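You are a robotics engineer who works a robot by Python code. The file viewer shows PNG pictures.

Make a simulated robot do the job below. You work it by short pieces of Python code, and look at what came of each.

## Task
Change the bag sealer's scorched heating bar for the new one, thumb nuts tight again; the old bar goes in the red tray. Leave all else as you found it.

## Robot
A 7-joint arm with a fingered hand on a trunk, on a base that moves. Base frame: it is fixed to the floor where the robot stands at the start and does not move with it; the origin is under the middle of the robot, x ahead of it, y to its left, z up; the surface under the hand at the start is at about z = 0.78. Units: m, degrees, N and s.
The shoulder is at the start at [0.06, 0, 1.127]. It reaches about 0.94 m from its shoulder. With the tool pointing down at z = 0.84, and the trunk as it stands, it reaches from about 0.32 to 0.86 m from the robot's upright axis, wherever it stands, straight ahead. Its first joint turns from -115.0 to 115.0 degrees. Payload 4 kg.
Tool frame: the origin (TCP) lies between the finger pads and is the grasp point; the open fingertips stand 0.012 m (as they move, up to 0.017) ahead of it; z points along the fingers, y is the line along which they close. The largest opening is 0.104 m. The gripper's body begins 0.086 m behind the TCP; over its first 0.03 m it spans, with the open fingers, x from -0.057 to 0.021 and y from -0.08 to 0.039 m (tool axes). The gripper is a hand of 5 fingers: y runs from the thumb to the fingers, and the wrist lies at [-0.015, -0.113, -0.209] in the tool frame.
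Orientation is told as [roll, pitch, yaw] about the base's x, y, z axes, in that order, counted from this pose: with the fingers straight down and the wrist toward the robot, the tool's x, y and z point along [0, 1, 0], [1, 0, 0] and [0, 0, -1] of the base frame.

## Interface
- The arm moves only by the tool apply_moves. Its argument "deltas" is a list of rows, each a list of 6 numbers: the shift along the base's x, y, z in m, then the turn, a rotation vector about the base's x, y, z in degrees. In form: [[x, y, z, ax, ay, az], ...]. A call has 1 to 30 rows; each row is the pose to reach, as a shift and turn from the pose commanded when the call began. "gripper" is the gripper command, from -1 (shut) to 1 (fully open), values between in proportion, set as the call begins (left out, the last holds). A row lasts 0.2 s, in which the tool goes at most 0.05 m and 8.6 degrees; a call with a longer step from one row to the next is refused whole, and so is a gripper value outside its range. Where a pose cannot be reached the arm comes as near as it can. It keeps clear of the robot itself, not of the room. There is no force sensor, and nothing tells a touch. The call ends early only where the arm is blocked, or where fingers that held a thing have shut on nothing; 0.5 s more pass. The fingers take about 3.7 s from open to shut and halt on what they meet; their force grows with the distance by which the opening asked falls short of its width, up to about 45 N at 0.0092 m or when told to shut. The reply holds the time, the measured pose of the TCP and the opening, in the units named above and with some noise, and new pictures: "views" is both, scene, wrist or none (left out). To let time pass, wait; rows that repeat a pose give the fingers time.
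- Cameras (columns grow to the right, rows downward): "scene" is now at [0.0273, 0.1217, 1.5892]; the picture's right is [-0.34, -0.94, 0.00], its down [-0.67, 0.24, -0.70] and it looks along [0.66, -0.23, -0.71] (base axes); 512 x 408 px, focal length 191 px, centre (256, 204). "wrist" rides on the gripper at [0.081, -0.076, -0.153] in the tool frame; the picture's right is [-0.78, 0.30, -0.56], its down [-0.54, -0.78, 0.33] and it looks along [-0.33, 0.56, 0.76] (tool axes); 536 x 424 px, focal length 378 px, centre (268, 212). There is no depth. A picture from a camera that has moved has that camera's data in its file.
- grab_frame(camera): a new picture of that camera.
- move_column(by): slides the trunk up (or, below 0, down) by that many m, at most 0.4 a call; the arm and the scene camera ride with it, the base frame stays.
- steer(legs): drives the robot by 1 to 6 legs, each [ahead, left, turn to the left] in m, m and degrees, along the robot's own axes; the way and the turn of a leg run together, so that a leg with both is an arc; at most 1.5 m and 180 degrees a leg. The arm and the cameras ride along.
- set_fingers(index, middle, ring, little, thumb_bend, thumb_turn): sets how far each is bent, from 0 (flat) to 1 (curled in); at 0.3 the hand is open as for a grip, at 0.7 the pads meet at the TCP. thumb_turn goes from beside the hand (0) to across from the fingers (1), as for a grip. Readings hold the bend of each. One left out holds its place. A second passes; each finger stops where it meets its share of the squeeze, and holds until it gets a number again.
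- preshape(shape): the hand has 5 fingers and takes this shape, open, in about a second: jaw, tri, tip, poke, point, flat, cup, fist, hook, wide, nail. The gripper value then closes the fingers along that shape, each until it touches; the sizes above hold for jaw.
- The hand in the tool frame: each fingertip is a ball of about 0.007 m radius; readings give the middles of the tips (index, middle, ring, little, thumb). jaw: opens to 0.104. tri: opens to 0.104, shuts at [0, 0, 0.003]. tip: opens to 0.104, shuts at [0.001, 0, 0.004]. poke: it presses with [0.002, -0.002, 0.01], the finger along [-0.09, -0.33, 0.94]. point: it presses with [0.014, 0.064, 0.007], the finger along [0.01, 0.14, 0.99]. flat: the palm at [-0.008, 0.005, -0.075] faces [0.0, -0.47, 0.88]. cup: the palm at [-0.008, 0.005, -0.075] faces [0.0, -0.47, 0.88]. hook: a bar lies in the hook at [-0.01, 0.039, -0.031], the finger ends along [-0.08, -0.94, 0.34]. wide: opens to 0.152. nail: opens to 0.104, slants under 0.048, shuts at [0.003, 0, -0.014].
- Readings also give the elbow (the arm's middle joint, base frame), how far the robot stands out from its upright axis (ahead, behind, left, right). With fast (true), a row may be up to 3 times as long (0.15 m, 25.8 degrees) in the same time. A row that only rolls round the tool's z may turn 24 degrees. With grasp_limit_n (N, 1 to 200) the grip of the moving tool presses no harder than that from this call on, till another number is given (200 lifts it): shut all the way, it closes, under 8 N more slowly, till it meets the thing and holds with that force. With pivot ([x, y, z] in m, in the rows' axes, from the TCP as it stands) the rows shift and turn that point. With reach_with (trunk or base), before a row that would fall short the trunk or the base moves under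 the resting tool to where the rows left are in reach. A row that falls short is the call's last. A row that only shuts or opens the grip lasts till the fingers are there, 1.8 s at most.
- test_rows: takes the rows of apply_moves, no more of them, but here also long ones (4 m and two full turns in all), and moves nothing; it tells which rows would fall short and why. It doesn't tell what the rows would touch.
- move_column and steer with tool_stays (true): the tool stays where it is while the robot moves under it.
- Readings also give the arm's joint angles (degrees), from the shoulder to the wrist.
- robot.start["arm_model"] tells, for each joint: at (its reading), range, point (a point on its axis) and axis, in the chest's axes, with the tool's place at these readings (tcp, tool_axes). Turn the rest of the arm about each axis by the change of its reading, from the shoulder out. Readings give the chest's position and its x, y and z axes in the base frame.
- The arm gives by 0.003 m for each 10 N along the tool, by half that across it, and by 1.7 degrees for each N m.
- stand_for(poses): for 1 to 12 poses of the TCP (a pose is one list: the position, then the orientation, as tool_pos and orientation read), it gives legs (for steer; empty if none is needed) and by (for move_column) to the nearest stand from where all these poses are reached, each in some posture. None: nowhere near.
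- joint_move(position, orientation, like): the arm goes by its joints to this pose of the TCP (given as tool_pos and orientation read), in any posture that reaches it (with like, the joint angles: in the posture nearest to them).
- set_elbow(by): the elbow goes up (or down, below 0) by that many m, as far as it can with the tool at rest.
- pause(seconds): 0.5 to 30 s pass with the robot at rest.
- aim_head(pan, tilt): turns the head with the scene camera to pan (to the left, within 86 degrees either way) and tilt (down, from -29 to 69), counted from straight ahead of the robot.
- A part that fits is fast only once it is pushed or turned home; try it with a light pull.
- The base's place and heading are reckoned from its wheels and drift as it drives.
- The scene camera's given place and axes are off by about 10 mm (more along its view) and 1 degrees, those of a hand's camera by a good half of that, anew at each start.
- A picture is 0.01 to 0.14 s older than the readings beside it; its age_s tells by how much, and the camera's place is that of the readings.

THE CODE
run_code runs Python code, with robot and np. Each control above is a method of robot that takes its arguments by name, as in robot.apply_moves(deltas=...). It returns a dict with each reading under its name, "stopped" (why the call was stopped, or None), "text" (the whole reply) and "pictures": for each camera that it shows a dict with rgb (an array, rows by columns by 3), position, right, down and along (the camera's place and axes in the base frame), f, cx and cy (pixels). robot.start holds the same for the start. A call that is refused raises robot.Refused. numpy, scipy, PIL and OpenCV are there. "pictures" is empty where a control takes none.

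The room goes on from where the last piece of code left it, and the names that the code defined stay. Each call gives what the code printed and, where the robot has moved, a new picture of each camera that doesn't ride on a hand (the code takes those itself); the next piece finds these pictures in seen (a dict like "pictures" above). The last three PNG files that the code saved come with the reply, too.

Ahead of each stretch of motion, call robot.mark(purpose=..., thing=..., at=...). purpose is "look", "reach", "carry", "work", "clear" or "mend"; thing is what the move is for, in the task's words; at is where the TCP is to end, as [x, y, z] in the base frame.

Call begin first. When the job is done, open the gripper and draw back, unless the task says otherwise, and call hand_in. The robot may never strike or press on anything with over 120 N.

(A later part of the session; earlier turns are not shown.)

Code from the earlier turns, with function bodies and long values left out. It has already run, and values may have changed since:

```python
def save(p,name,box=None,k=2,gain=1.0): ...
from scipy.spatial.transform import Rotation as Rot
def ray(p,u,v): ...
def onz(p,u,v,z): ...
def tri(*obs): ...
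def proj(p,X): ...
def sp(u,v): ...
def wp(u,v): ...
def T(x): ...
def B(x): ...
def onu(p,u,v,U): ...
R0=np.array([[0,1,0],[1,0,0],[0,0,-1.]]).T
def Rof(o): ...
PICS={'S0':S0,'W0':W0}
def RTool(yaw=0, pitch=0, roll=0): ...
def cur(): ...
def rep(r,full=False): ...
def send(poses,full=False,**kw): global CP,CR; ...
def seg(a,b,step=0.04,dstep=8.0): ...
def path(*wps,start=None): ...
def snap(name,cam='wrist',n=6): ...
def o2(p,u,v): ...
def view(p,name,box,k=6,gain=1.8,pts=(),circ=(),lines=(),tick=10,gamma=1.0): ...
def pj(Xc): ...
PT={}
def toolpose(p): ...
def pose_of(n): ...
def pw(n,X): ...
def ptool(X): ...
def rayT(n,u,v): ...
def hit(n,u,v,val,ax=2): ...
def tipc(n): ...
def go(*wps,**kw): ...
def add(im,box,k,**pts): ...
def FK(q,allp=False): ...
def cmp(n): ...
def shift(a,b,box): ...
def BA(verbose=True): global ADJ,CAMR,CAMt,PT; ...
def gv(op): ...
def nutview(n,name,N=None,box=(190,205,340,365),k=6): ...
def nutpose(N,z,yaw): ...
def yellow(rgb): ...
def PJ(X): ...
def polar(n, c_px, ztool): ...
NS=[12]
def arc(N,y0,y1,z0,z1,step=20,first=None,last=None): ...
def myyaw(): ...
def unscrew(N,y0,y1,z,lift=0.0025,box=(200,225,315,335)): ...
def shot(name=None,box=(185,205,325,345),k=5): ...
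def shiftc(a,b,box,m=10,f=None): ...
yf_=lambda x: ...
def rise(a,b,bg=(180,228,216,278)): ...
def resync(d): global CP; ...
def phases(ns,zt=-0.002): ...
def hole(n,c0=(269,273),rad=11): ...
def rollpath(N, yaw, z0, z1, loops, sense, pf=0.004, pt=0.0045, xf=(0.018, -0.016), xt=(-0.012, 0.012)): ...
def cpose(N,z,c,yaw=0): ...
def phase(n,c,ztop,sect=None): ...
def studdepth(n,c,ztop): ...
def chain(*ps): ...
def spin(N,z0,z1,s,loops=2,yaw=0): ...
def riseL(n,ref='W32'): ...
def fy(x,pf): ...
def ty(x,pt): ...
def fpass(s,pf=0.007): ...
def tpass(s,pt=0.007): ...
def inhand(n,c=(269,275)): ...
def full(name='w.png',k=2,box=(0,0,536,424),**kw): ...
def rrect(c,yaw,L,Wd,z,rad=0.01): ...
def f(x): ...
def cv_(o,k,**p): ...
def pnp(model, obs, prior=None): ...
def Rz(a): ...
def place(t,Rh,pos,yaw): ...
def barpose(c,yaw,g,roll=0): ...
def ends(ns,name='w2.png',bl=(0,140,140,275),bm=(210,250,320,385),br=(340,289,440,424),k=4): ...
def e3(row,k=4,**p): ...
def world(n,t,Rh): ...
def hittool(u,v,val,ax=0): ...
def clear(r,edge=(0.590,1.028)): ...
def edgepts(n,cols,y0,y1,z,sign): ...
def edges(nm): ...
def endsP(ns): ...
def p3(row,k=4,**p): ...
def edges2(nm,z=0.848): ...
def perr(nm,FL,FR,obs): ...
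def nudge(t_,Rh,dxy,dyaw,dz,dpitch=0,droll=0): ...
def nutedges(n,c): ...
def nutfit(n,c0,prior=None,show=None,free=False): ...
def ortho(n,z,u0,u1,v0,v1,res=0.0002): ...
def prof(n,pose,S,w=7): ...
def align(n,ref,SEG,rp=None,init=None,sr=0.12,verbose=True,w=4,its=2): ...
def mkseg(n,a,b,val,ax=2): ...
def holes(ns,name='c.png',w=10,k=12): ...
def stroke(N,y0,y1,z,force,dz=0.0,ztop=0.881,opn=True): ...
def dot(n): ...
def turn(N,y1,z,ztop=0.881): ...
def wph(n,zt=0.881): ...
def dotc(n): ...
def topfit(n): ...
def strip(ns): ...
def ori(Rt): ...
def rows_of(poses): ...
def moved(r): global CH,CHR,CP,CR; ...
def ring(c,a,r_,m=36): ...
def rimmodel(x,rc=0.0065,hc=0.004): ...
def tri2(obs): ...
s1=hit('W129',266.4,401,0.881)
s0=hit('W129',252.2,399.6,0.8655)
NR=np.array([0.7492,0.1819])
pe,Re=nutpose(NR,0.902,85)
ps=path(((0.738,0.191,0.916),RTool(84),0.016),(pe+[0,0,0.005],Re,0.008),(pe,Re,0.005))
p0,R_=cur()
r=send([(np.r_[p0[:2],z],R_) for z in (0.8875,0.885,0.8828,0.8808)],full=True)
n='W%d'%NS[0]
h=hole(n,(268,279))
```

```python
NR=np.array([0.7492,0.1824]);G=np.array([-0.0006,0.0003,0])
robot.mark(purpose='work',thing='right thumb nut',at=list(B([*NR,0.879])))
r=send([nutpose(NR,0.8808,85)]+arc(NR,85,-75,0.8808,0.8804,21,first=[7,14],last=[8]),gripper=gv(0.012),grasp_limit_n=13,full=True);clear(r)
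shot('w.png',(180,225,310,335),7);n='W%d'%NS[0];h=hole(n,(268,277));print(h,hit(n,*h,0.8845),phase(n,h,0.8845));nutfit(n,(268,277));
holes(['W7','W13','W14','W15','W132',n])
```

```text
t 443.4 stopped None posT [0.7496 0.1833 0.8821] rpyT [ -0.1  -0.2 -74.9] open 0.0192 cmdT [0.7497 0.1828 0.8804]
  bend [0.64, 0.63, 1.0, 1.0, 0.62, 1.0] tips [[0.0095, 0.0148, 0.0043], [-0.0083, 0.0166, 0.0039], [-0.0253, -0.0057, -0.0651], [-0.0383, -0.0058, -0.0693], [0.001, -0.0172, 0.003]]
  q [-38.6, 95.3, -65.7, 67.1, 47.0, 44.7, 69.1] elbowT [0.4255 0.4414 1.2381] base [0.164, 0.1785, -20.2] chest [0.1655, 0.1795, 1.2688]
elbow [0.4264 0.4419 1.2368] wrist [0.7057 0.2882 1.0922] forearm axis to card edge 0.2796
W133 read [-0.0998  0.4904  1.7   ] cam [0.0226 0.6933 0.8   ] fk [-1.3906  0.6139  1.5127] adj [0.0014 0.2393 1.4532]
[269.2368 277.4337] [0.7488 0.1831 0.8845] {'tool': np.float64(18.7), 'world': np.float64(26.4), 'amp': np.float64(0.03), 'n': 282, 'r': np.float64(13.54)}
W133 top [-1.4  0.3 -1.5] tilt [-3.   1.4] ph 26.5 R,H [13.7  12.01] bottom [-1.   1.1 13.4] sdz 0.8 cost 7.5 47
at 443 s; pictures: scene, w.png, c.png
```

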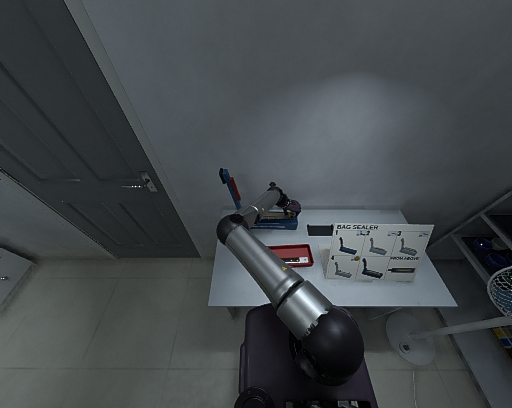

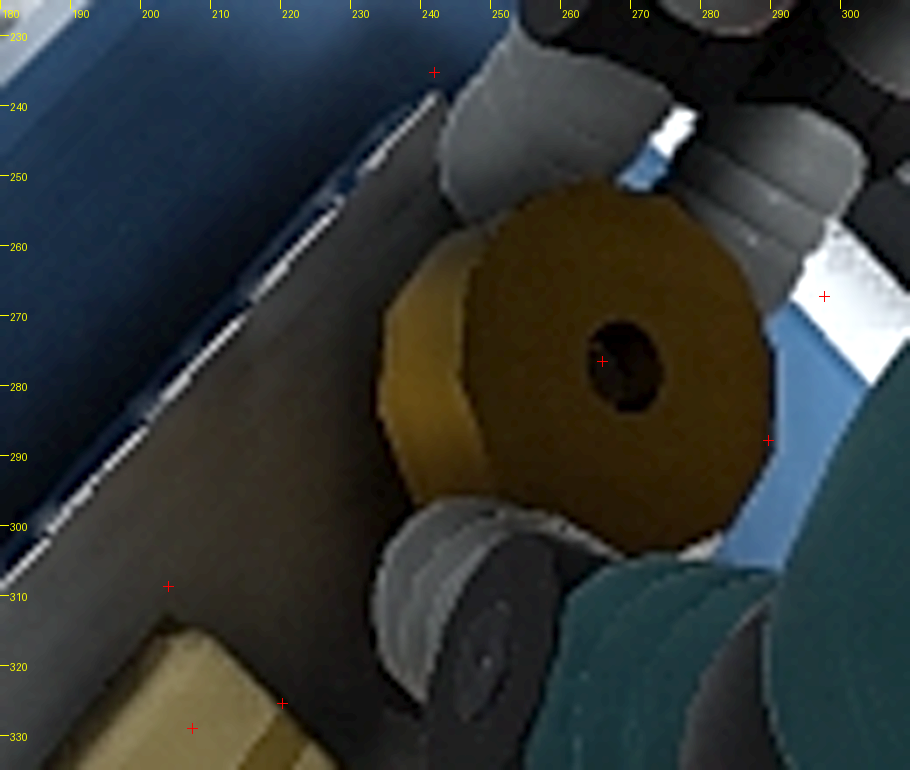

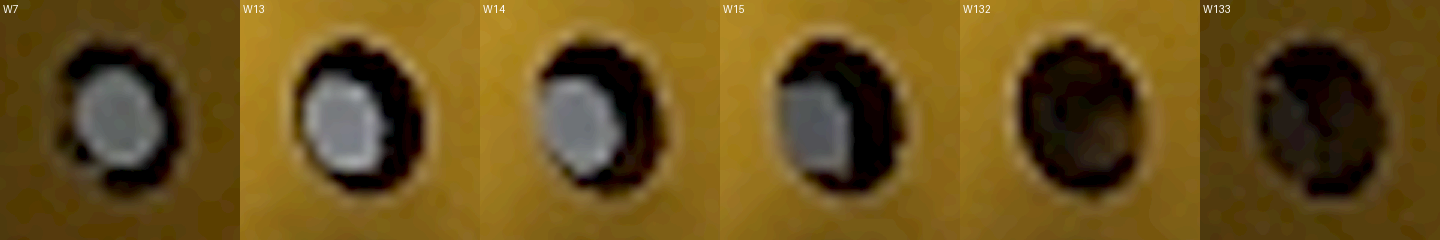

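```python
G=np.array([-0.0003,0.0005,0])
r=send([nutpose(NR,0.8822,-75)],gripper=gv(0.036),grasp_limit_n=12)
r=send(arc(NR,-75,0,0.8822,0.8832,21,last=[10,4]),full=True)
r=spin(NR,0.8832,0.8814,-1,6,0)
shot('w.png',(180,225,310,335),7);n='W%d'%NS[0];h=hole(n,(267,276));print(h,pose_of(n)[0],hit(n,*h,0.882),dot(n))
holes(['W7','W9','W12','W13','W101',n]);clear(r)
```

```text
t 444.4 stopped None posT [0.7498 0.1829 0.8822] rpyT [ -0.1  -0.2 -75. ] open 0.0364 cmdT [0.7494 0.183  0.8822]
t 447.0 stopped None posT [0.7499 0.1807 0.8829] rpyT [-0.2 -0.1  0.2] open 0.0345 cmdT [0.7487 0.1827 0.8832]
  bend [0.56, 0.56, 0.95, 0.96, 0.57, 1.0] tips [[0.0087, 0.0251, 0.0032], [-0.0083, 0.0251, 0.0033], [-0.0254, -0.0064, -0.055], [-0.0363, -0.0077, -0.0612], [0.0005, -0.027, 0.004]]
  q [12.0, 67.7, 7.4, 85.2, -1.3, -9.4, -10.4] elbowT [0.4666 0.1572 1.3994] base [0.1641, 0.1785, -20.2] chest [0.1659, 0.1783, 1.2675]
t 452.9 stopped None posT [0.76   0.1703 0.8825] rpyT [-0.2 -0.1  0.2] open 0.0351 cmdT [0.7577 0.1689 0.8827]
t 458.1 stopped None posT [0.7372 0.197  0.881 ] rpyT [ 0.  -0.4  0.1] open 0.0366 cmdT [0.7347 0.1994 0.8823]
t 463.4 stopped None posT [0.7651 0.1679 0.8807] rpyT [-0.2 -0.1  0.1] open 0.0382 cmdT [0.7656 0.1704 0.8818]
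t 468.4 stopped None posT [0.7511 0.1822 0.8806] rpyT [-0.1 -0.3  0.1] open 0.0331 cmdT [0.7487 0.1827 0.8814]
W134 read [ 2.389 -0.526 -0.8  ] cam [-0.8336 -1.2824 -1.6   ] fk [-1.2712  1.5073 -0.3632] adj [ 1.2404 -1.0183 -0.9077]
[265.0182 276.328 ] [0.7499 0.1817 0.8805] [0.7496 0.1827 0.882 ] [-1.16  0.25]
elbow [0.472  0.1609 1.3996] wrist [0.6352 0.1668 1.0899] forearm axis to card edge 0.1465
at 468 s; pictures: scene, w.png, c.png
```

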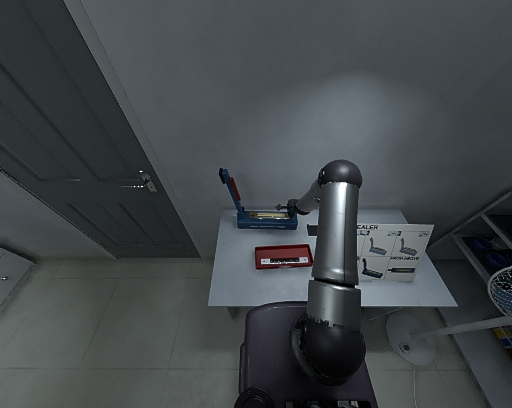

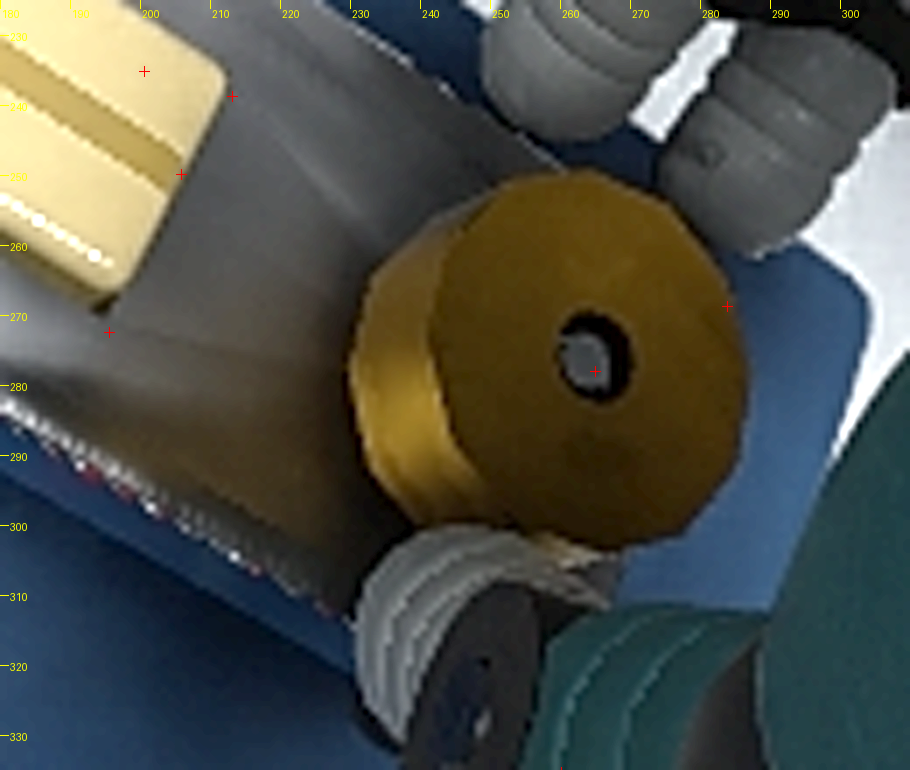

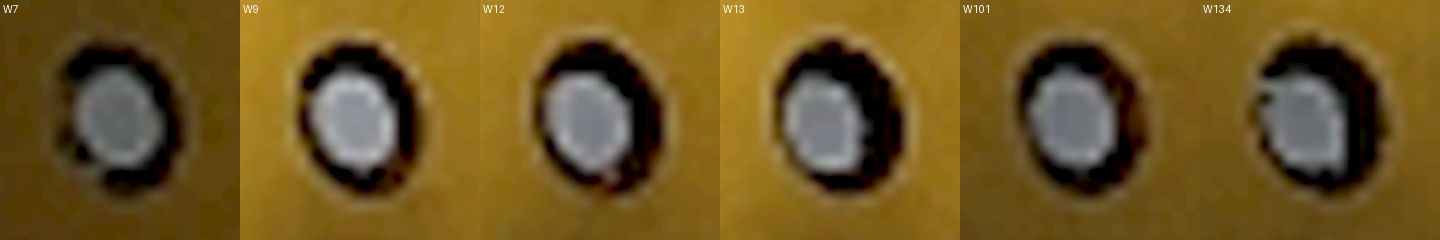

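```python
r=spin(NR,0.8816,0.881,-1,3,0)
shot('w.png',(180,225,310,335),7);n='W%d'%NS[0];h=hole(n,(267,276));print(h,pose_of(n)[0],hit(n,*h,0.881),dot(n),wph(n),1e3*topfit(n)[0][90:180].mean())
holes(['W7','W8','W9','W101','W134',n])
```

```text
t 473.7 stopped None posT [0.759  0.1661 0.8798] rpyT [-0.1 -0.2  0.1] open 0.0364 cmdT [0.7577 0.1689 0.8813]
t 479.0 stopped None posT [0.7496 0.1812 0.8811] rpyT [-0.1 -0.3  0.1] open 0.0348 cmdT [0.7487 0.1827 0.881 ]
W135 read [ 0.9284 -1.4833  0.1   ] cam [-1.2692 -1.5474 -1.3   ] fk [-0.6548  0.733   0.8347] adj [ 0.2808 -1.6248 -0.316 ]
[263.6245 276.2111] [0.749  0.1811 0.8807] [0.7489 0.1822 0.881 ] [-0.36 -0.1 ] 12.5 13.776109272142646
at 479 s; pictures: scene, w.png, c.png
```

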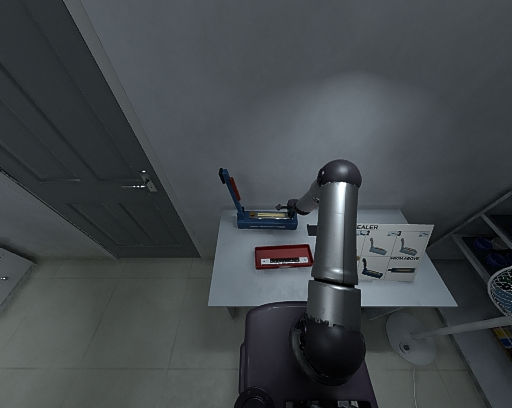

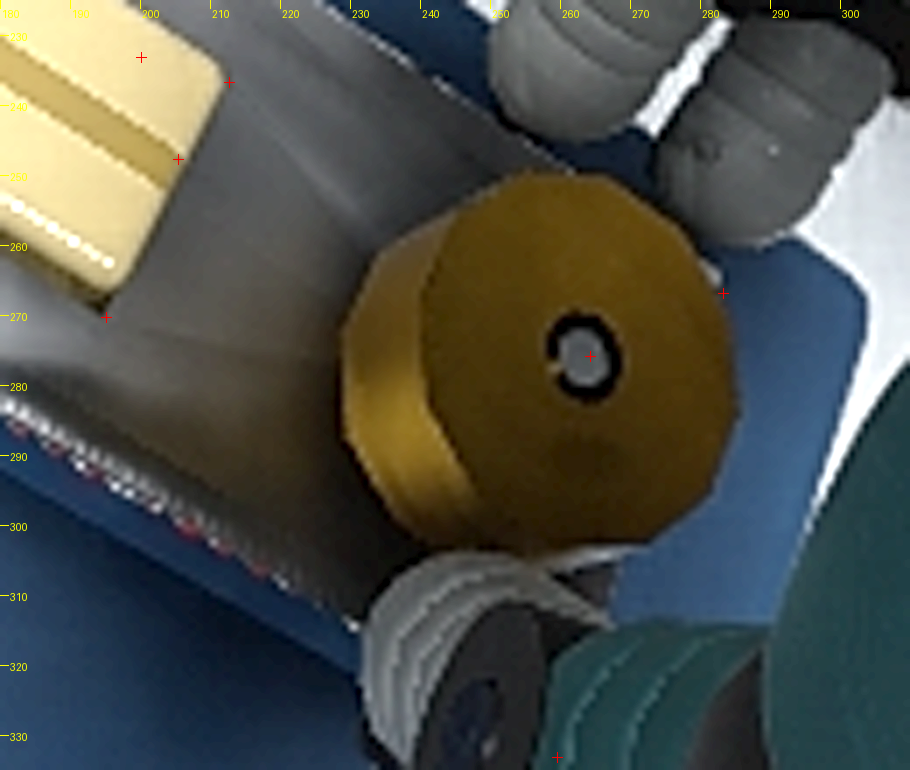

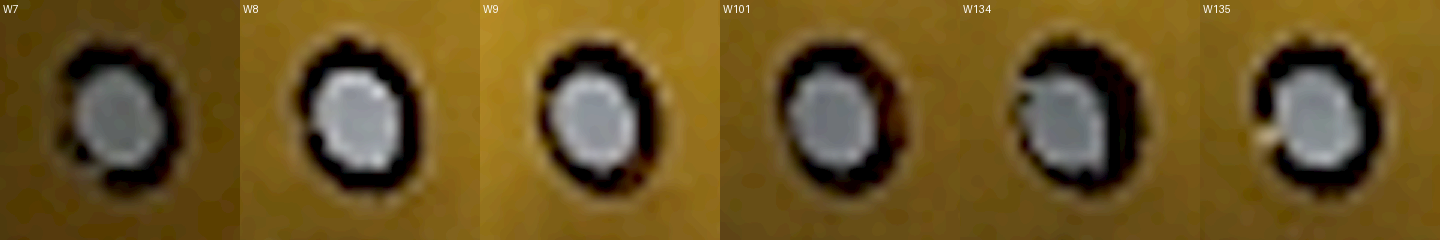

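```python
G=np.array([-0.0005,0.001,0]);NR=np.array([0.7491,0.1826])
def info(n):
    rd=PICS[n]['read'];cy=Rot.from_matrix(PICS[n]['cmd'][1]@R0.T).as_euler('xyz',degrees=True)[2]
    ay=Rot.from_matrix(toolpose(PICS[n])[1]@R0.T).as_euler('xyz',degrees=True)[2]
    h=hole(n,(269,275));ph=phase(n,h,0.881);rad,ok,im=topfit(n)
    print('>>',n,'cmd %.1f d %.2f'%(cy,ay-cy),'open',rd['opening'],'ph',ph['tool'],ph['world'],ph['amp'],'dot',dot(n),'r135 %.2f'%(1e3*rad[90:180].mean()));nutfit(n,h)
n=stroke(NR,85,0,0.8787,24,opn=False)
for k in ('W136','W137'): info(k)
strip(['W7','W136','W137'])
```

```text
t 480.8 stopped None posT [0.7493 0.1808 0.8785] rpyT [ 0.  -0.6 85.2] open 0.0312 cmdT [0.7485 0.1816 0.8787]
  bend [0.57, 0.58, 0.95, 0.96, 0.58, 1.0] tips [[0.0081, 0.0226, 0.0042], [-0.0091, 0.0235, 0.004], [-0.0254, -0.0064, -0.055], [-0.0363, -0.0077, -0.0612], [0.0004, -0.0248, 0.0035]]
  q [36.1, 97.5, 65.4, 45.2, -36.5, 64.4, -94.5] elbowT [0.4337 0.0212 1.2211] base [0.164, 0.1785, -20.2] chest [0.1654, 0.1778, 1.2676]
t 482.3 stopped None posT [0.7493 0.1813 0.8783] rpyT [-0.1 -0.6 85.1] open 0.0191 cmdT [0.7485 0.1816 0.8787]
W136 read [ 0.7633 -0.3453 -0.4   ] cam [ 0.0674 -4.4858 -2.4   ] fk [-1.4552  1.7023  0.5335] adj [ 0.5561 -1.651  -0.9715]
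  before [271.1 273.5] {'tool': 14.2, 'world': 10.9, 'amp': 0.09, 'n': 240.0, 'r': 13.55}
t 484.1 stopped None posT [0.7493 0.184  0.8783] rpyT [ 0.1 -0.3 -0.1] open 0.0183 cmdT [0.7481 0.1831 0.8787]
  bend [0.64, 0.63, 1.0, 1.0, 0.62, 1.0] tips [[0.0084, 0.015, 0.0041], [-0.0078, 0.0168, 0.0034], [-0.0251, -0.0046, -0.0658], [-0.0373, -0.0048, -0.0701], [0.0005, -0.0166, 0.0031]]
  q [10.8, 68.1, 5.8, 85.1, -5.8, -10.0, -4.3] elbowT [0.4689 0.1637 1.4007] base [0.1641, 0.1785, -20.2] chest [0.1657, 0.1792, 1.2678]
W137 read [ 1.1687  0.8591 -0.4   ] cam [-1.4555 -0.9566 -1.    ] fk [-1.6447  1.7148  0.2931] adj [ 0.2475 -0.0282 -0.5155]
  after [269.1 275.5] {'tool': 8.3, 'world': 21.6, 'amp': 0.08, 'n': 230.0, 'r': 13.57}
>> W136 cmd 85.0 d 0.05 open 0.0191 ph 14.2 10.9 0.09 dot [-0.46 -0.26] r135 13.62
W136 top [-1.5  3.  -2. ] tilt [ 1.3 -1.6] ph 16.4 R,H [13.7  11.99] bottom [-1.9  2.7 13. ] sdz 0.6 cost 19.9 83
>> W137 cmd 0.0 d -0.10 open 0.0183 ph 8.3 21.6 0.08 dot [-0.03 -0.34] r135 13.56
W137 top [-0.1  0.9 -2.9] tilt [ 1.4 -2.6] ph 14.9 R,H [13.7  12.04] bottom [-0.8  0.5 12.1] sdz 0.8 cost 17.7 73
W7 -74.6 [13.73, 13.7, 13.75, 13.63, 13.5, 13.87, 13.78] 28.9 [-0.18 -0.03]
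W136 85.0 [13.57, 13.64, 13.58, 13.64, 13.64, 13.72, 13.58] 10.9 [-0.46 -0.26]
W137 -0.1 [13.46, 13.49, 13.51, 13.58, 13.6, 13.59, 13.34] 21.6 [-0.03 -0.34]
at 484 s; pictures: scene, w.png, c.png
```

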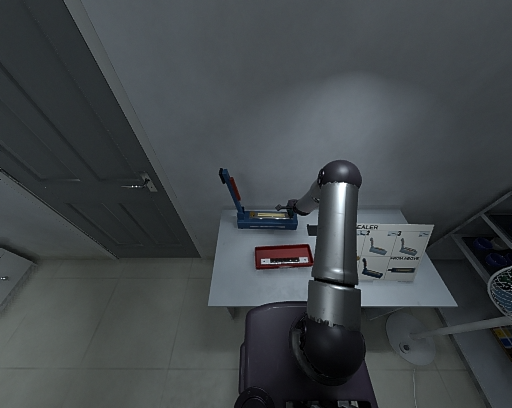

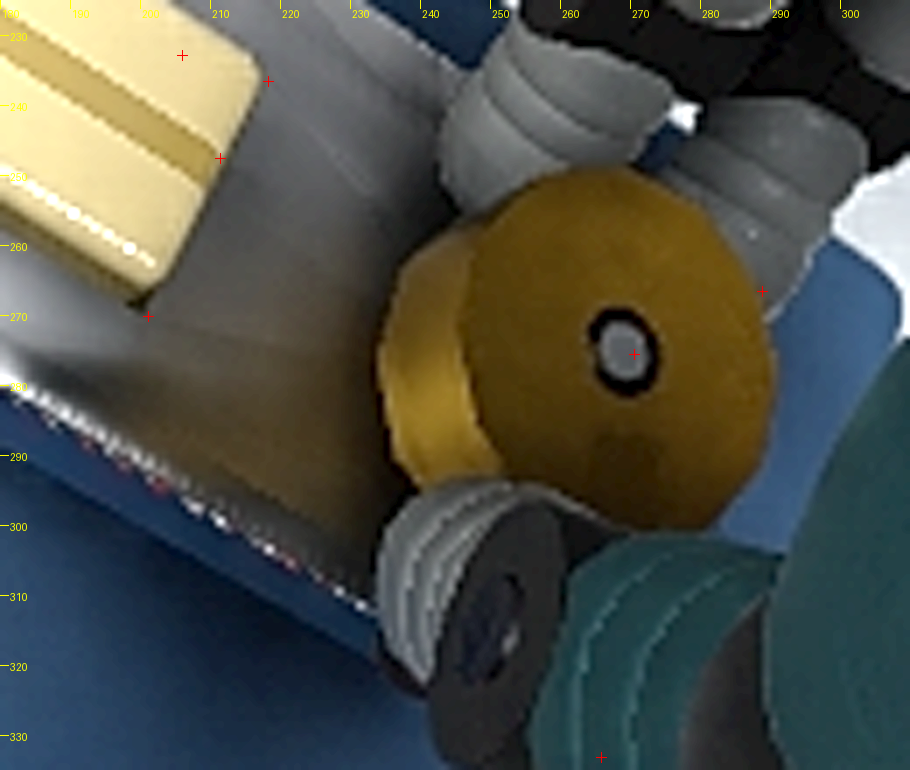

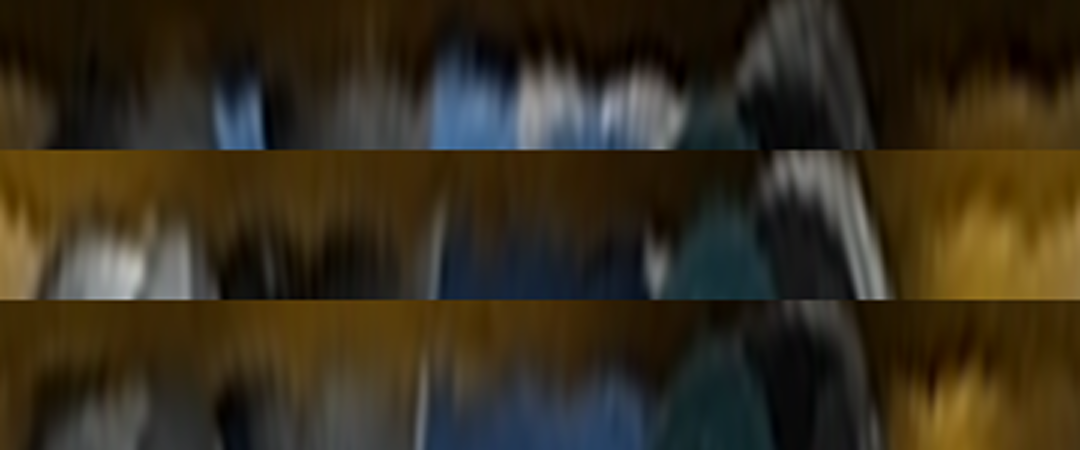

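```python
n=turn(NR,-25,0.8787);info(n)
n=turn(NR,-50,0.8787);info(n)
strip(['W136','W137','W138','W139'])
```

```text
t 485.3 stopped None posT [0.7496 0.1846 0.8783] rpyT [  0.2   0.2 -25.1] open 0.0183 cmdT [0.7484 0.1835 0.8787]
  bend [0.64, 0.63, 1.0, 1.0, 0.62, 1.0] tips [[0.0093, 0.0156, 0.0031], [-0.0078, 0.0168, 0.0034], [-0.0251, -0.0046, -0.0658], [-0.0373, -0.0048, -0.0701], [0.0009, -0.0174, 0.0016]]
  q [-13.2, 70.2, -19.6, 84.7, 25.6, -5.3, 10.3] elbowT [0.4728 0.2981 1.3865] base [0.1641, 0.1785, -20.2] chest [0.1677, 0.1802, 1.2688]
W138 read [ 1.1626  1.1242 -0.4   ] cam [-0.8644  0.1568  0.2   ] fk [-2.4081  2.1101  0.1348] adj [-0.0318  0.9118 -0.3271]
  after [269.4 275.7] {'tool': 8.4, 'world': 26.4, 'amp': 0.12, 'n': 223.0, 'r': 13.56} [ 0.13 -0.23]
>> W138 cmd -25.0 d -0.14 open 0.0183 ph 8.4 26.4 0.12 dot [ 0.13 -0.23] r135 13.55
W138 top [-0.9  1.6 -1.4] tilt [ 0.5 -3.8] ph 15.1 R,H [13.7  12.06] bottom [-1.9  1.5 13.5] sdz 0.8 cost 24.8 72
t 486.5 stopped None posT [0.7495 0.1835 0.8793] rpyT [ -0.1   0.  -49.8] open 0.0183 cmdT [0.7488 0.1837 0.8787]
  bend [0.64, 0.63, 1.0, 1.0, 0.62, 1.0] tips [[0.0093, 0.0156, 0.0031], [-0.0078, 0.0168, 0.0034], [-0.0251, -0.0046, -0.0658], [-0.0373, -0.0048, -0.0701], [-0.0008, -0.0172, 0.0022]]
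  q [-34.9, 84.3, -49.7, 78.3, 45.5, 18.1, 37.9] elbowT [0.437  0.4238 1.3023] base [0.164, 0.1785, -20.2] chest [0.1676, 0.1804, 1.2688]
W139 read [ 0.6935 -0.164   0.6   ] cam [ 1.1838  1.0571 -1.3   ] fk [-0.5894  2.4842  1.2052] adj [ 0.9784  0.306  -0.2519]
  after [270.2 276.5] {'tool': 6.1, 'world': 4.0, 'amp': 0.05, 'n': 260.0, 'r': 13.41} [-0.01 -0.37]
>> W139 cmd -50.0 d 0.13 open 0.0183 ph 6.1 4.0 0.05 dot [-0.01 -0.37] r135 13.46
W139 top [-1.9  1.3 -1.2] tilt [-2.7  0.8] ph 6.9 R,H [13.7  12.01] bottom [-1.7  2.  13.8] sdz 0.8 cost 12.0 55
W136 85.0 [13.57, 13.64, 13.58, 13.64, 13.64, 13.72, 13.58] 10.9 [-0.46 -0.26]
W137 -0.1 [13.46, 13.49, 13.51, 13.58, 13.6, 13.59, 13.34] 21.6 [-0.03 -0.34]
W138 -25.1 [13.52, 13.46, 13.54, 13.6, 13.52, 13.52, 13.18] 26.4 [ 0.13 -0.23]
W139 -49.9 [13.53, 13.43, 13.48, 13.41, 13.5, 13.57, 13.31] 4.0 [-0.01 -0.37]
at 487 s; pictures: scene, w.png, c.png
```

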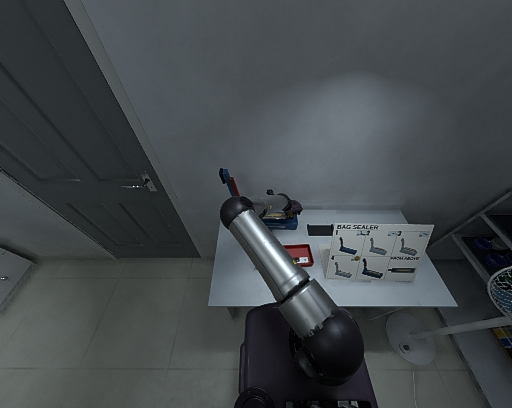

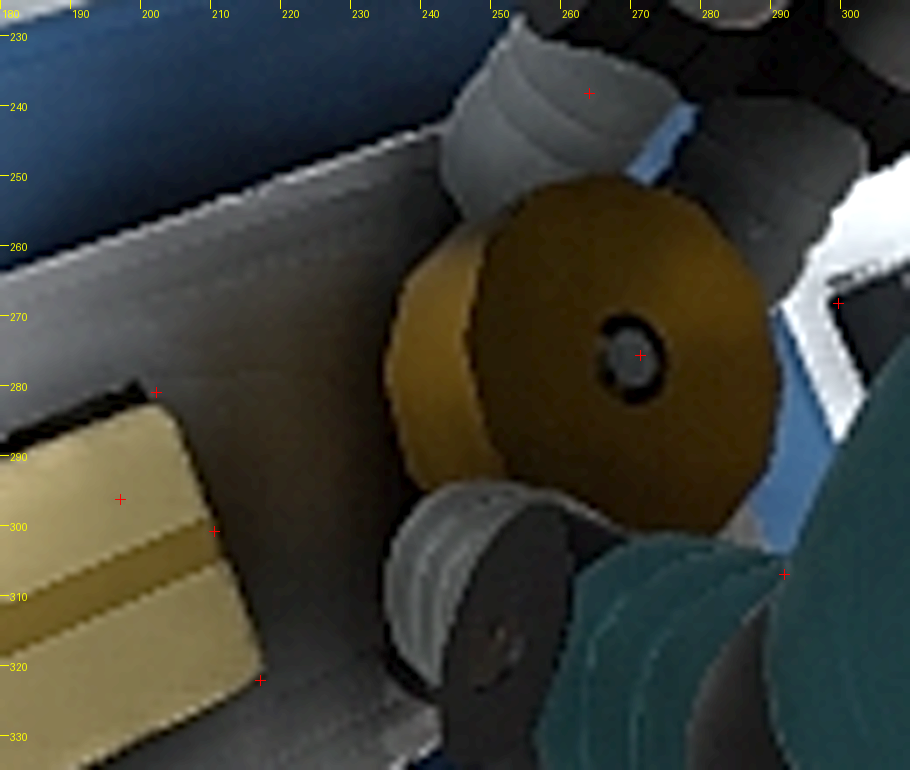

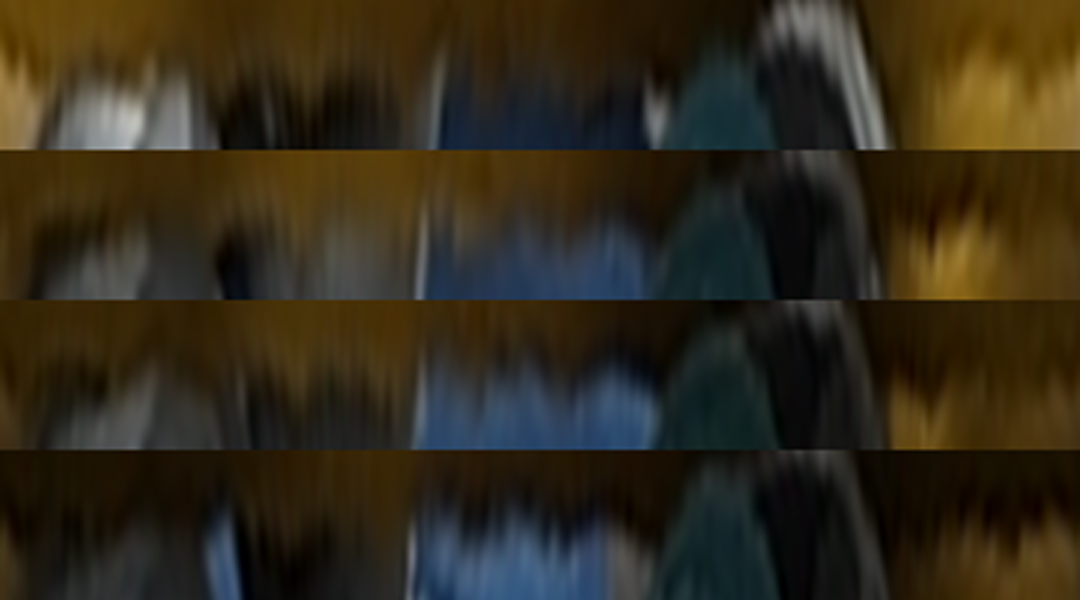

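```python
n=turn(NR,-75,0.8787);info(n)
strip(['W137','W138','W139','W140'])
holes(['W5','W6','W7','W138','W139','W140'],'d.png')
```

```text
t 487.7 stopped None posT [0.751  0.1851 0.8788] rpyT [  0.   -0.1 -75.1] open 0.0183 cmdT [0.7493 0.1837 0.8787]
  bend [0.65, 0.62, 1.0, 1.0, 0.62, 1.0] tips [[0.0093, 0.0156, 0.0031], [-0.0084, 0.0175, 0.0043], [-0.0251, -0.0046, -0.0658], [-0.0373, -0.0048, -0.0701], [-0.0011, -0.0176, 0.0017]]
  q [-38.3, 94.6, -64.1, 66.9, 44.7, 43.9, 70.5] elbowT [0.4273 0.4403 1.2392] base [0.1641, 0.1785, -20.2] chest [0.1682, 0.1801, 1.2688]
W140 read [1.653  1.4176 0.1   ] cam [ 0.8951  2.5772 -0.8   ] fk [-0.8405  1.968   0.9955] adj [ 1.3312  1.8022 -0.2512]
  after [271.6 276.7] {'tool': 27.2, 'world': 17.7, 'amp': 0.08, 'n': 262.0, 'r': 13.46} [-0.43 -0.13]
>> W140 cmd -75.0 d -0.08 open 0.0183 ph 27.2 17.7 0.08 dot [-0.43 -0.13] r135 13.77
W140 top [-2.9  1.8 -1. ] tilt [-2.3  0.7] ph 29.8 R,H [13.7 12. ] bottom [-2.7  2.4 14. ] sdz 0.8 cost 15.0 55
W137 -0.1 [13.46, 13.49, 13.51, 13.58, 13.6, 13.59, 13.34] 21.6 [-0.03 -0.34]
W138 -25.1 [13.52, 13.46, 13.54, 13.6, 13.52, 13.52, 13.18] 26.4 [ 0.13 -0.23]
W139 -49.9 [13.53, 13.43, 13.48, 13.41, 13.5, 13.57, 13.31] 4.0 [-0.01 -0.37]
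W140 -75.1 [13.38, 13.67, 13.84, 13.76, 13.72, 13.7, 13.26] 17.7 [-0.43 -0.13]
at 488 s; pictures: scene, w.png, c.png, d.png
```

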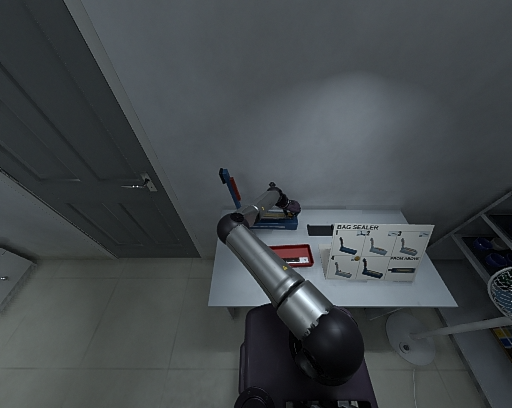

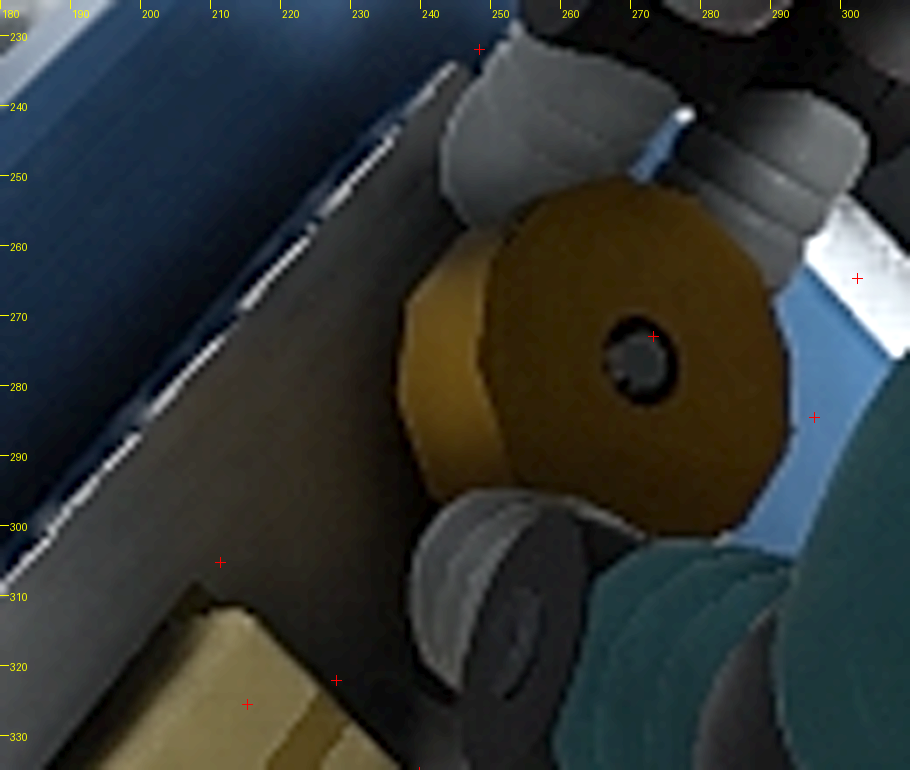

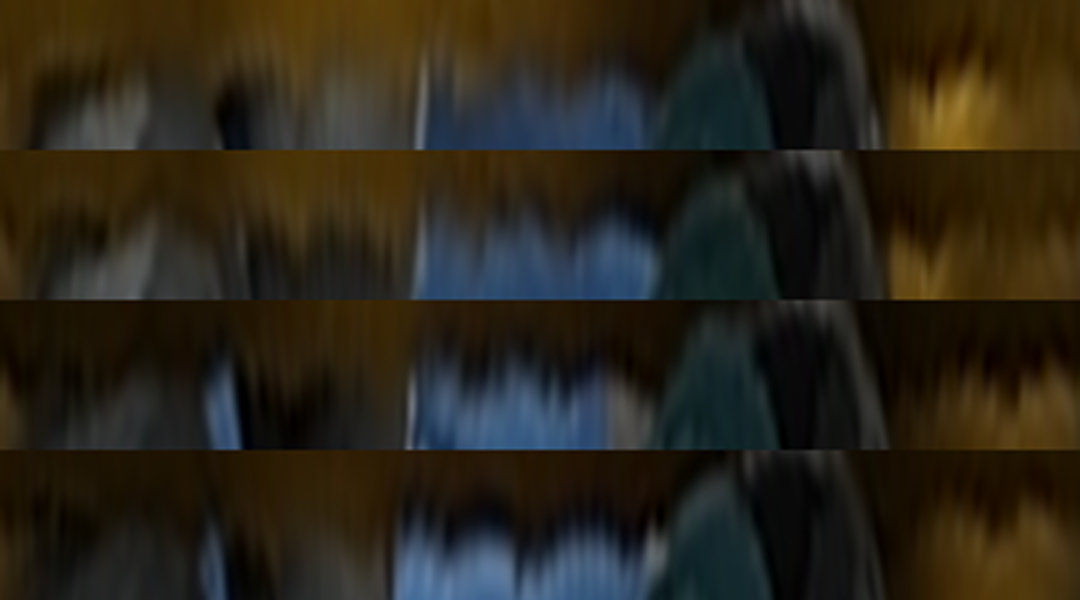

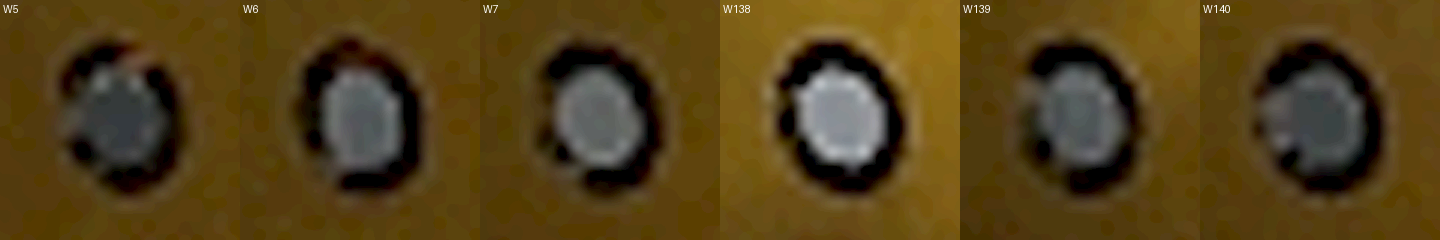

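```python
r=send([nutpose(NR,0.8792,-75)],gripper=gv(0.031))
shot();info('W141')
n=stroke(NR,30,5,0.8787,24,opn=False);info('W142');info(n)
strip(['W140','W141','W142','W143'])
```

```text
t 489.3 stopped None posT [0.7496 0.1846 0.8789] rpyT [ -0.2  -0.2 -75.1] open 0.0303 cmdT [0.7493 0.1837 0.8792]
W141 read [ 0.2434  0.9046 -0.3   ] cam [-0.4972  1.4319 -2.    ] fk [-1.4093  1.5499  0.5687] adj [-0.3735  0.889  -0.882 ]
>> W141 cmd -75.0 d -0.08 open 0.0303 ph 5.9 9.0 0.08 dot [-0.09  0.18] r135 13.58
W141 top [-0.6  0.5 -1.4] tilt [0.2 0.9] ph 3.0 R,H [13.7  11.99] bottom [-0.4  0.5 13.6] sdz 0.6 cost 21.4 74
t 491.5 stopped None posT [0.7505 0.1824 0.8795] rpyT [-0.2 -0.2 30.1] open 0.0294 cmdT [0.748  0.1825 0.8787]
  bend [0.57, 0.58, 0.95, 0.96, 0.59, 1.0] tips [[0.0088, 0.0227, 0.004], [-0.0088, 0.0222, 0.0045], [-0.0247, -0.0071, -0.0569], [-0.0361, -0.008, -0.0628], [0.0003, -0.023, 0.0034]]
  q [36.8, 78.9, 38.8, 77.3, -31.8, 9.3, -34.1] elbowT [0.4256 0.0176 1.3358] base [0.164, 0.1786, -20.2] chest [0.1652, 0.1782, 1.2679]
t 492.9 stopped None posT [0.7494 0.182  0.8789] rpyT [-0.1 -0.3 30.2] open 0.0177 cmdT [0.748  0.1825 0.8787]
W142 read [ 1.3708 -0.5646  0.2   ] cam [ 0.0905 -2.2779  0.1   ] fk [-0.2877  2.7017  1.2734] adj [ 1.1916 -1.0803  0.4013]
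  before [267.8 274.5] {'tool': 18.6, 'world': 11.6, 'amp': 0.16, 'n': 242.0, 'r': 13.59}
t 494.2 stopped None posT [0.7491 0.184  0.8787] rpyT [ 0.1 -0.2  5.4] open 0.0168 cmdT [0.7481 0.183  0.8787]
  bend [0.64, 0.63, 1.0, 1.0, 0.62, 1.0] tips [[0.0092, 0.015, 0.0031], [-0.0079, 0.0167, 0.0028], [-0.0247, -0.0042, -0.0663], [-0.0377, -0.0054, -0.0712], [-0.0051, -0.017, 0.0017]]
  q [16.2, 68.9, 11.9, 84.2, -9.9, -8.1, -10.6] elbowT [0.4653 0.1343 1.3946] base [0.1641, 0.1786, -20.2] chest [0.1656, 0.1781, 1.2671]
W143 read [1.0803 1.0079 0.    ] cam [-0.9143 -0.6867 -1.8   ] fk [-0.8051  2.459   1.1241] adj [ 0.5259  0.5503 -0.8467]
  after [269.3 276.3] {'tool': 4.4, 'world': 1.0, 'amp': 0.09, 'n': 220.0, 'r': 13.55}
>> W142 cmd 30.0 d 0.18 open 0.0177 ph 18.6 11.6 0.16 dot [ 0.09 -0.34] r135 13.42
W142 top [ 0.6  0.8 -2.8] tilt [ 0.6 -1.4] ph 20.5 R,H [13.7  12.02] bottom [ 0.3  0.7 12.2] sdz 0.6 cost 12.8 86
>> W143 cmd 5.0 d 0.37 open 0.0168 ph 4.4 1.0 0.09 dot [ 0.   -0.42] r135 13.55
W143 top [-0.6  0.5 -2.6] tilt [-0.3 -2. ] ph 8.7 R,H [13.69 12.08] bottom [-1.1  0.6 12.4] sdz 0.6 cost 29.1 89
W140 -75.1 [13.38, 13.67, 13.84, 13.76, 13.72, 13.7, 13.26] 17.7 [-0.43 -0.13]
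W141 -75.1 [13.48, 13.68, 13.77, 13.42, 13.57, 13.52, 13.56] 9.0 [-0.09  0.18]
W142 30.2 [13.51, 13.55, 13.45, 13.4, 13.4, 13.62, 13.72] 11.6 [ 0.09 -0.34]
W143 5.4 [13.4, 13.38, 13.49, 13.6, 13.55, 13.56, 13.33] 1.0 [ 0.   -0.42]
at 494 s; pictures: scene, w.png, c.png
```

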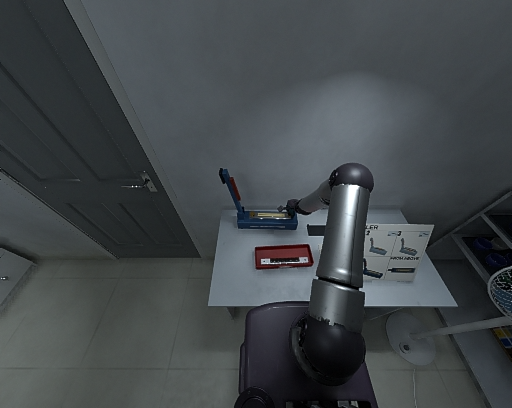

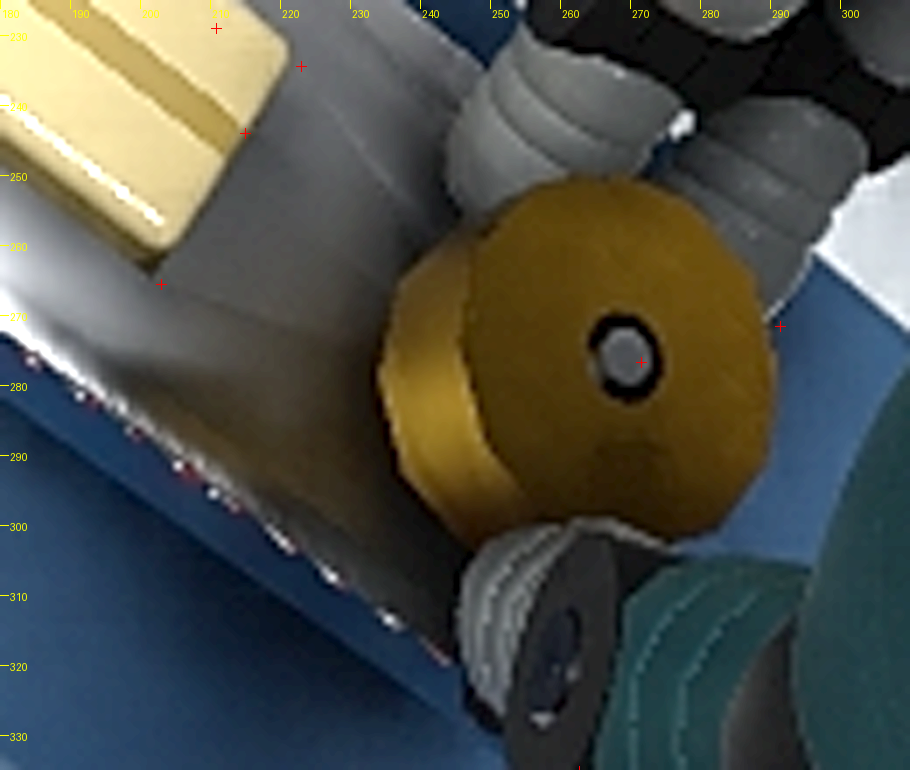

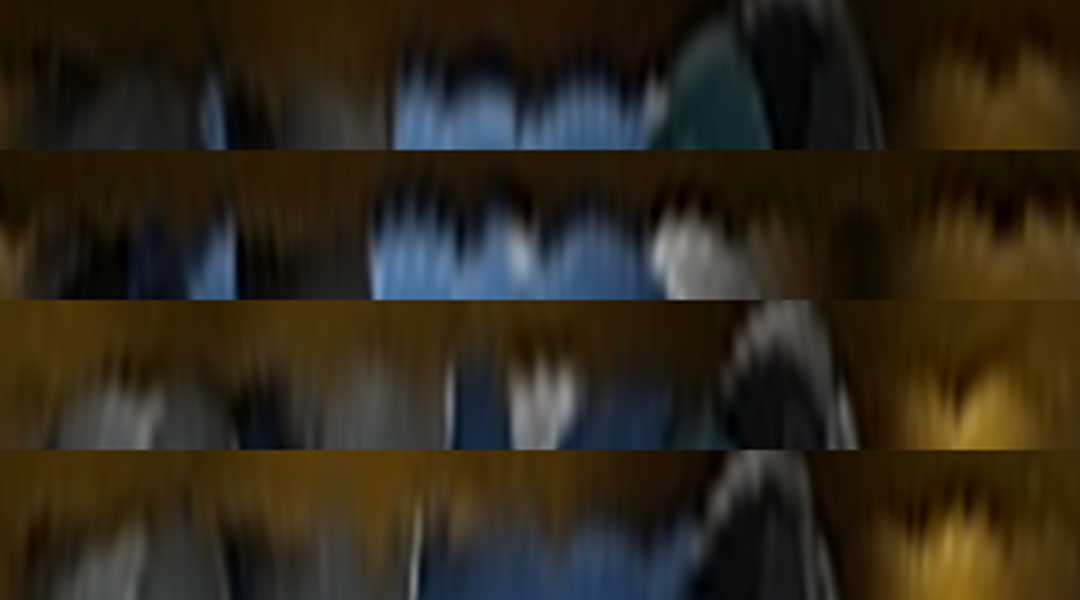

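```python
n=turn(NR,-7,0.8787);info(n)
strip(['W142','W143','W144'])
```

```text
t 495.2 stopped None posT [0.7489 0.1838 0.8784] rpyT [ 0.2 -0.1 -6.5] open 0.0173 cmdT [0.7482 0.1832 0.8787]
  bend [0.65, 0.63, 1.0, 1.0, 0.62, 0.99] tips [[0.0079, 0.0138, 0.0041], [-0.0079, 0.0167, 0.0028], [-0.0247, -0.0042, -0.0663], [-0.0377, -0.0054, -0.0712], [0.0035, -0.0169, 0.0035]]
  q [5.2, 67.8, 0.3, 85.2, 4.5, -10.2, -3.3] elbowT [0.4742 0.1924 1.4028] base [0.1641, 0.1786, -20.2] chest [0.1658, 0.1786, 1.2671]
W144 read [ 0.7245  0.6041 -0.3   ] cam [-0.4478 -0.4342 -1.3   ] fk [-0.1219  3.1397  0.5777] adj [ 0.6168  0.6148 -0.902 ]
  after [271.5 278.7] {'tool': 1.7, 'world': 21.7, 'amp': 0.06, 'n': 217.0, 'r': 13.51} [ 0.32 -0.24]
>> W144 cmd -7.0 d 0.43 open 0.0173 ph 1.7 21.7 0.06 dot [ 0.32 -0.24] r135 13.39
W144 top [-3.   0.8 -1.2] tilt [-0.8 -1.1] ph 1.8 R,H [13.7  12.03] bottom [-3.3  1.  13.8] sdz 0.9 cost 36.8 70
W142 30.2 [13.51, 13.55, 13.45, 13.4, 13.4, 13.62, 13.72] 11.6 [ 0.09 -0.34]
W143 5.4 [13.4, 13.38, 13.49, 13.6, 13.55, 13.56, 13.33] 1.0 [ 0.   -0.42]
W144 -6.6 [13.41, 13.44, 13.41, 13.43, 13.34, 13.26, 12.52] 21.7 [ 0.32 -0.24]
at 495 s; pictures: scene, w.png, c.png
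```

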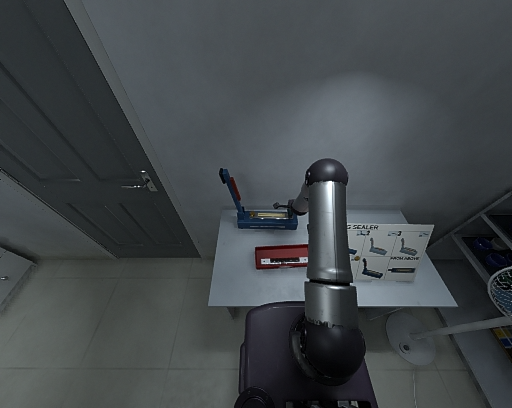

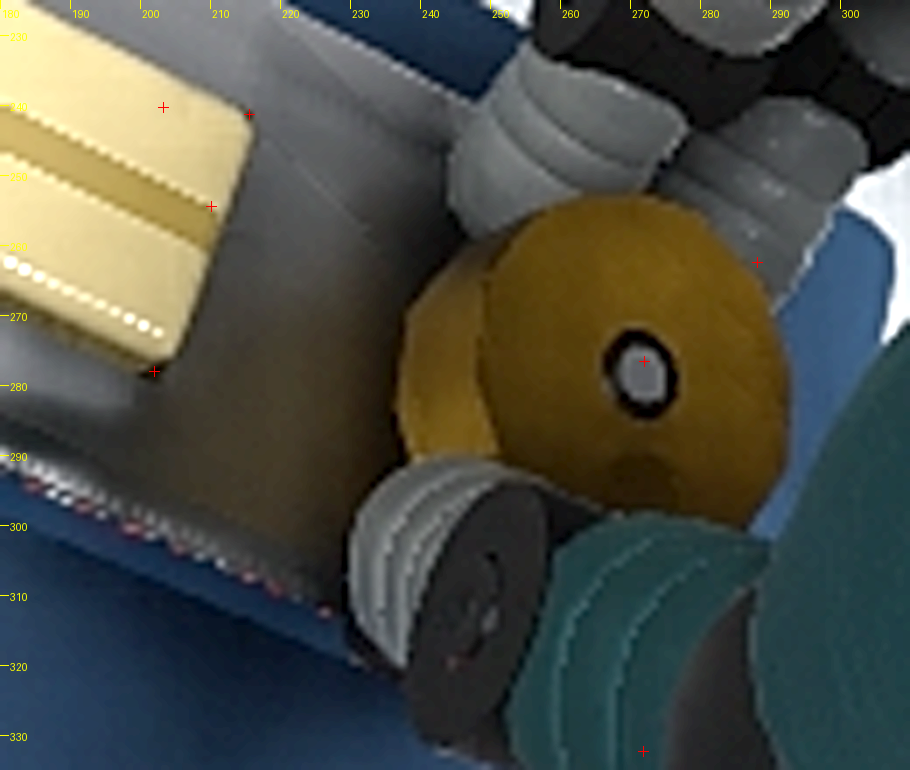

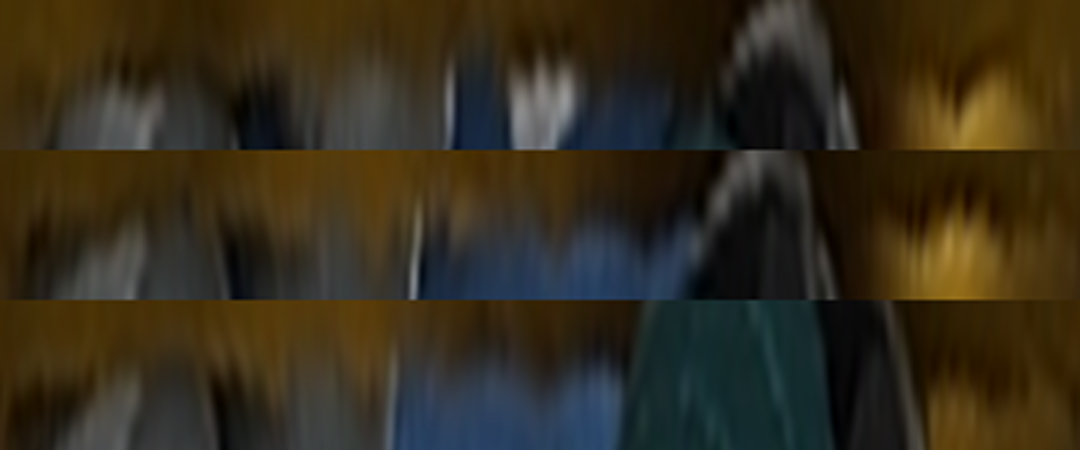

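```python
r=send([nutpose(NR,0.8805,-6),nutpose(NR,0.8825,-6)],grasp_limit_n=6,full=True)
shot('w.png',(180,225,310,335),7);n='W%d'%NS[0];info(n)
```

```text
t 496.1 stopped None posT [0.7494 0.1843 0.8795] rpyT [-0.3  0.  -6.1] open 0.0203 cmdT [0.7482 0.1832 0.8825]
  bend [0.63, 0.62, 1.0, 1.0, 0.62, 1.0] tips [[0.0087, 0.0165, 0.0043], [-0.0092, 0.0178, 0.0038], [-0.0253, -0.0038, -0.0673], [-0.0374, -0.0051, -0.0717], [0.0031, -0.0172, 0.003]]
  q [4.9, 67.4, 0.1, 85.6, 4.3, -10.2, -3.6] elbowT [0.475  0.1951 1.3996] base [0.1641, 0.1785, -20.2] chest [0.166, 0.1783, 1.2682]
W145 read [ 1.1963  1.1076 -3.    ] cam [ 0.8612  0.8595 -3.9   ] fk [-1.1156  4.1768 -1.0782] adj [ 0.8456  0.5837 -3.2976]
>> W145 cmd -6.0 d -0.09 open 0.0203 ph 1.5 22.4 0.15 dot [ 0.3 -0.5] r135 13.37
W145 top [-2.3  1.4 -0.4] tilt [ 0.2 -0.8] ph 2.8 R,H [13.7  12.02] bottom [-2.5  1.3 14.6] sdz 0.8 cost 32.1 73
at 496 s; pictures: scene, w.png
```

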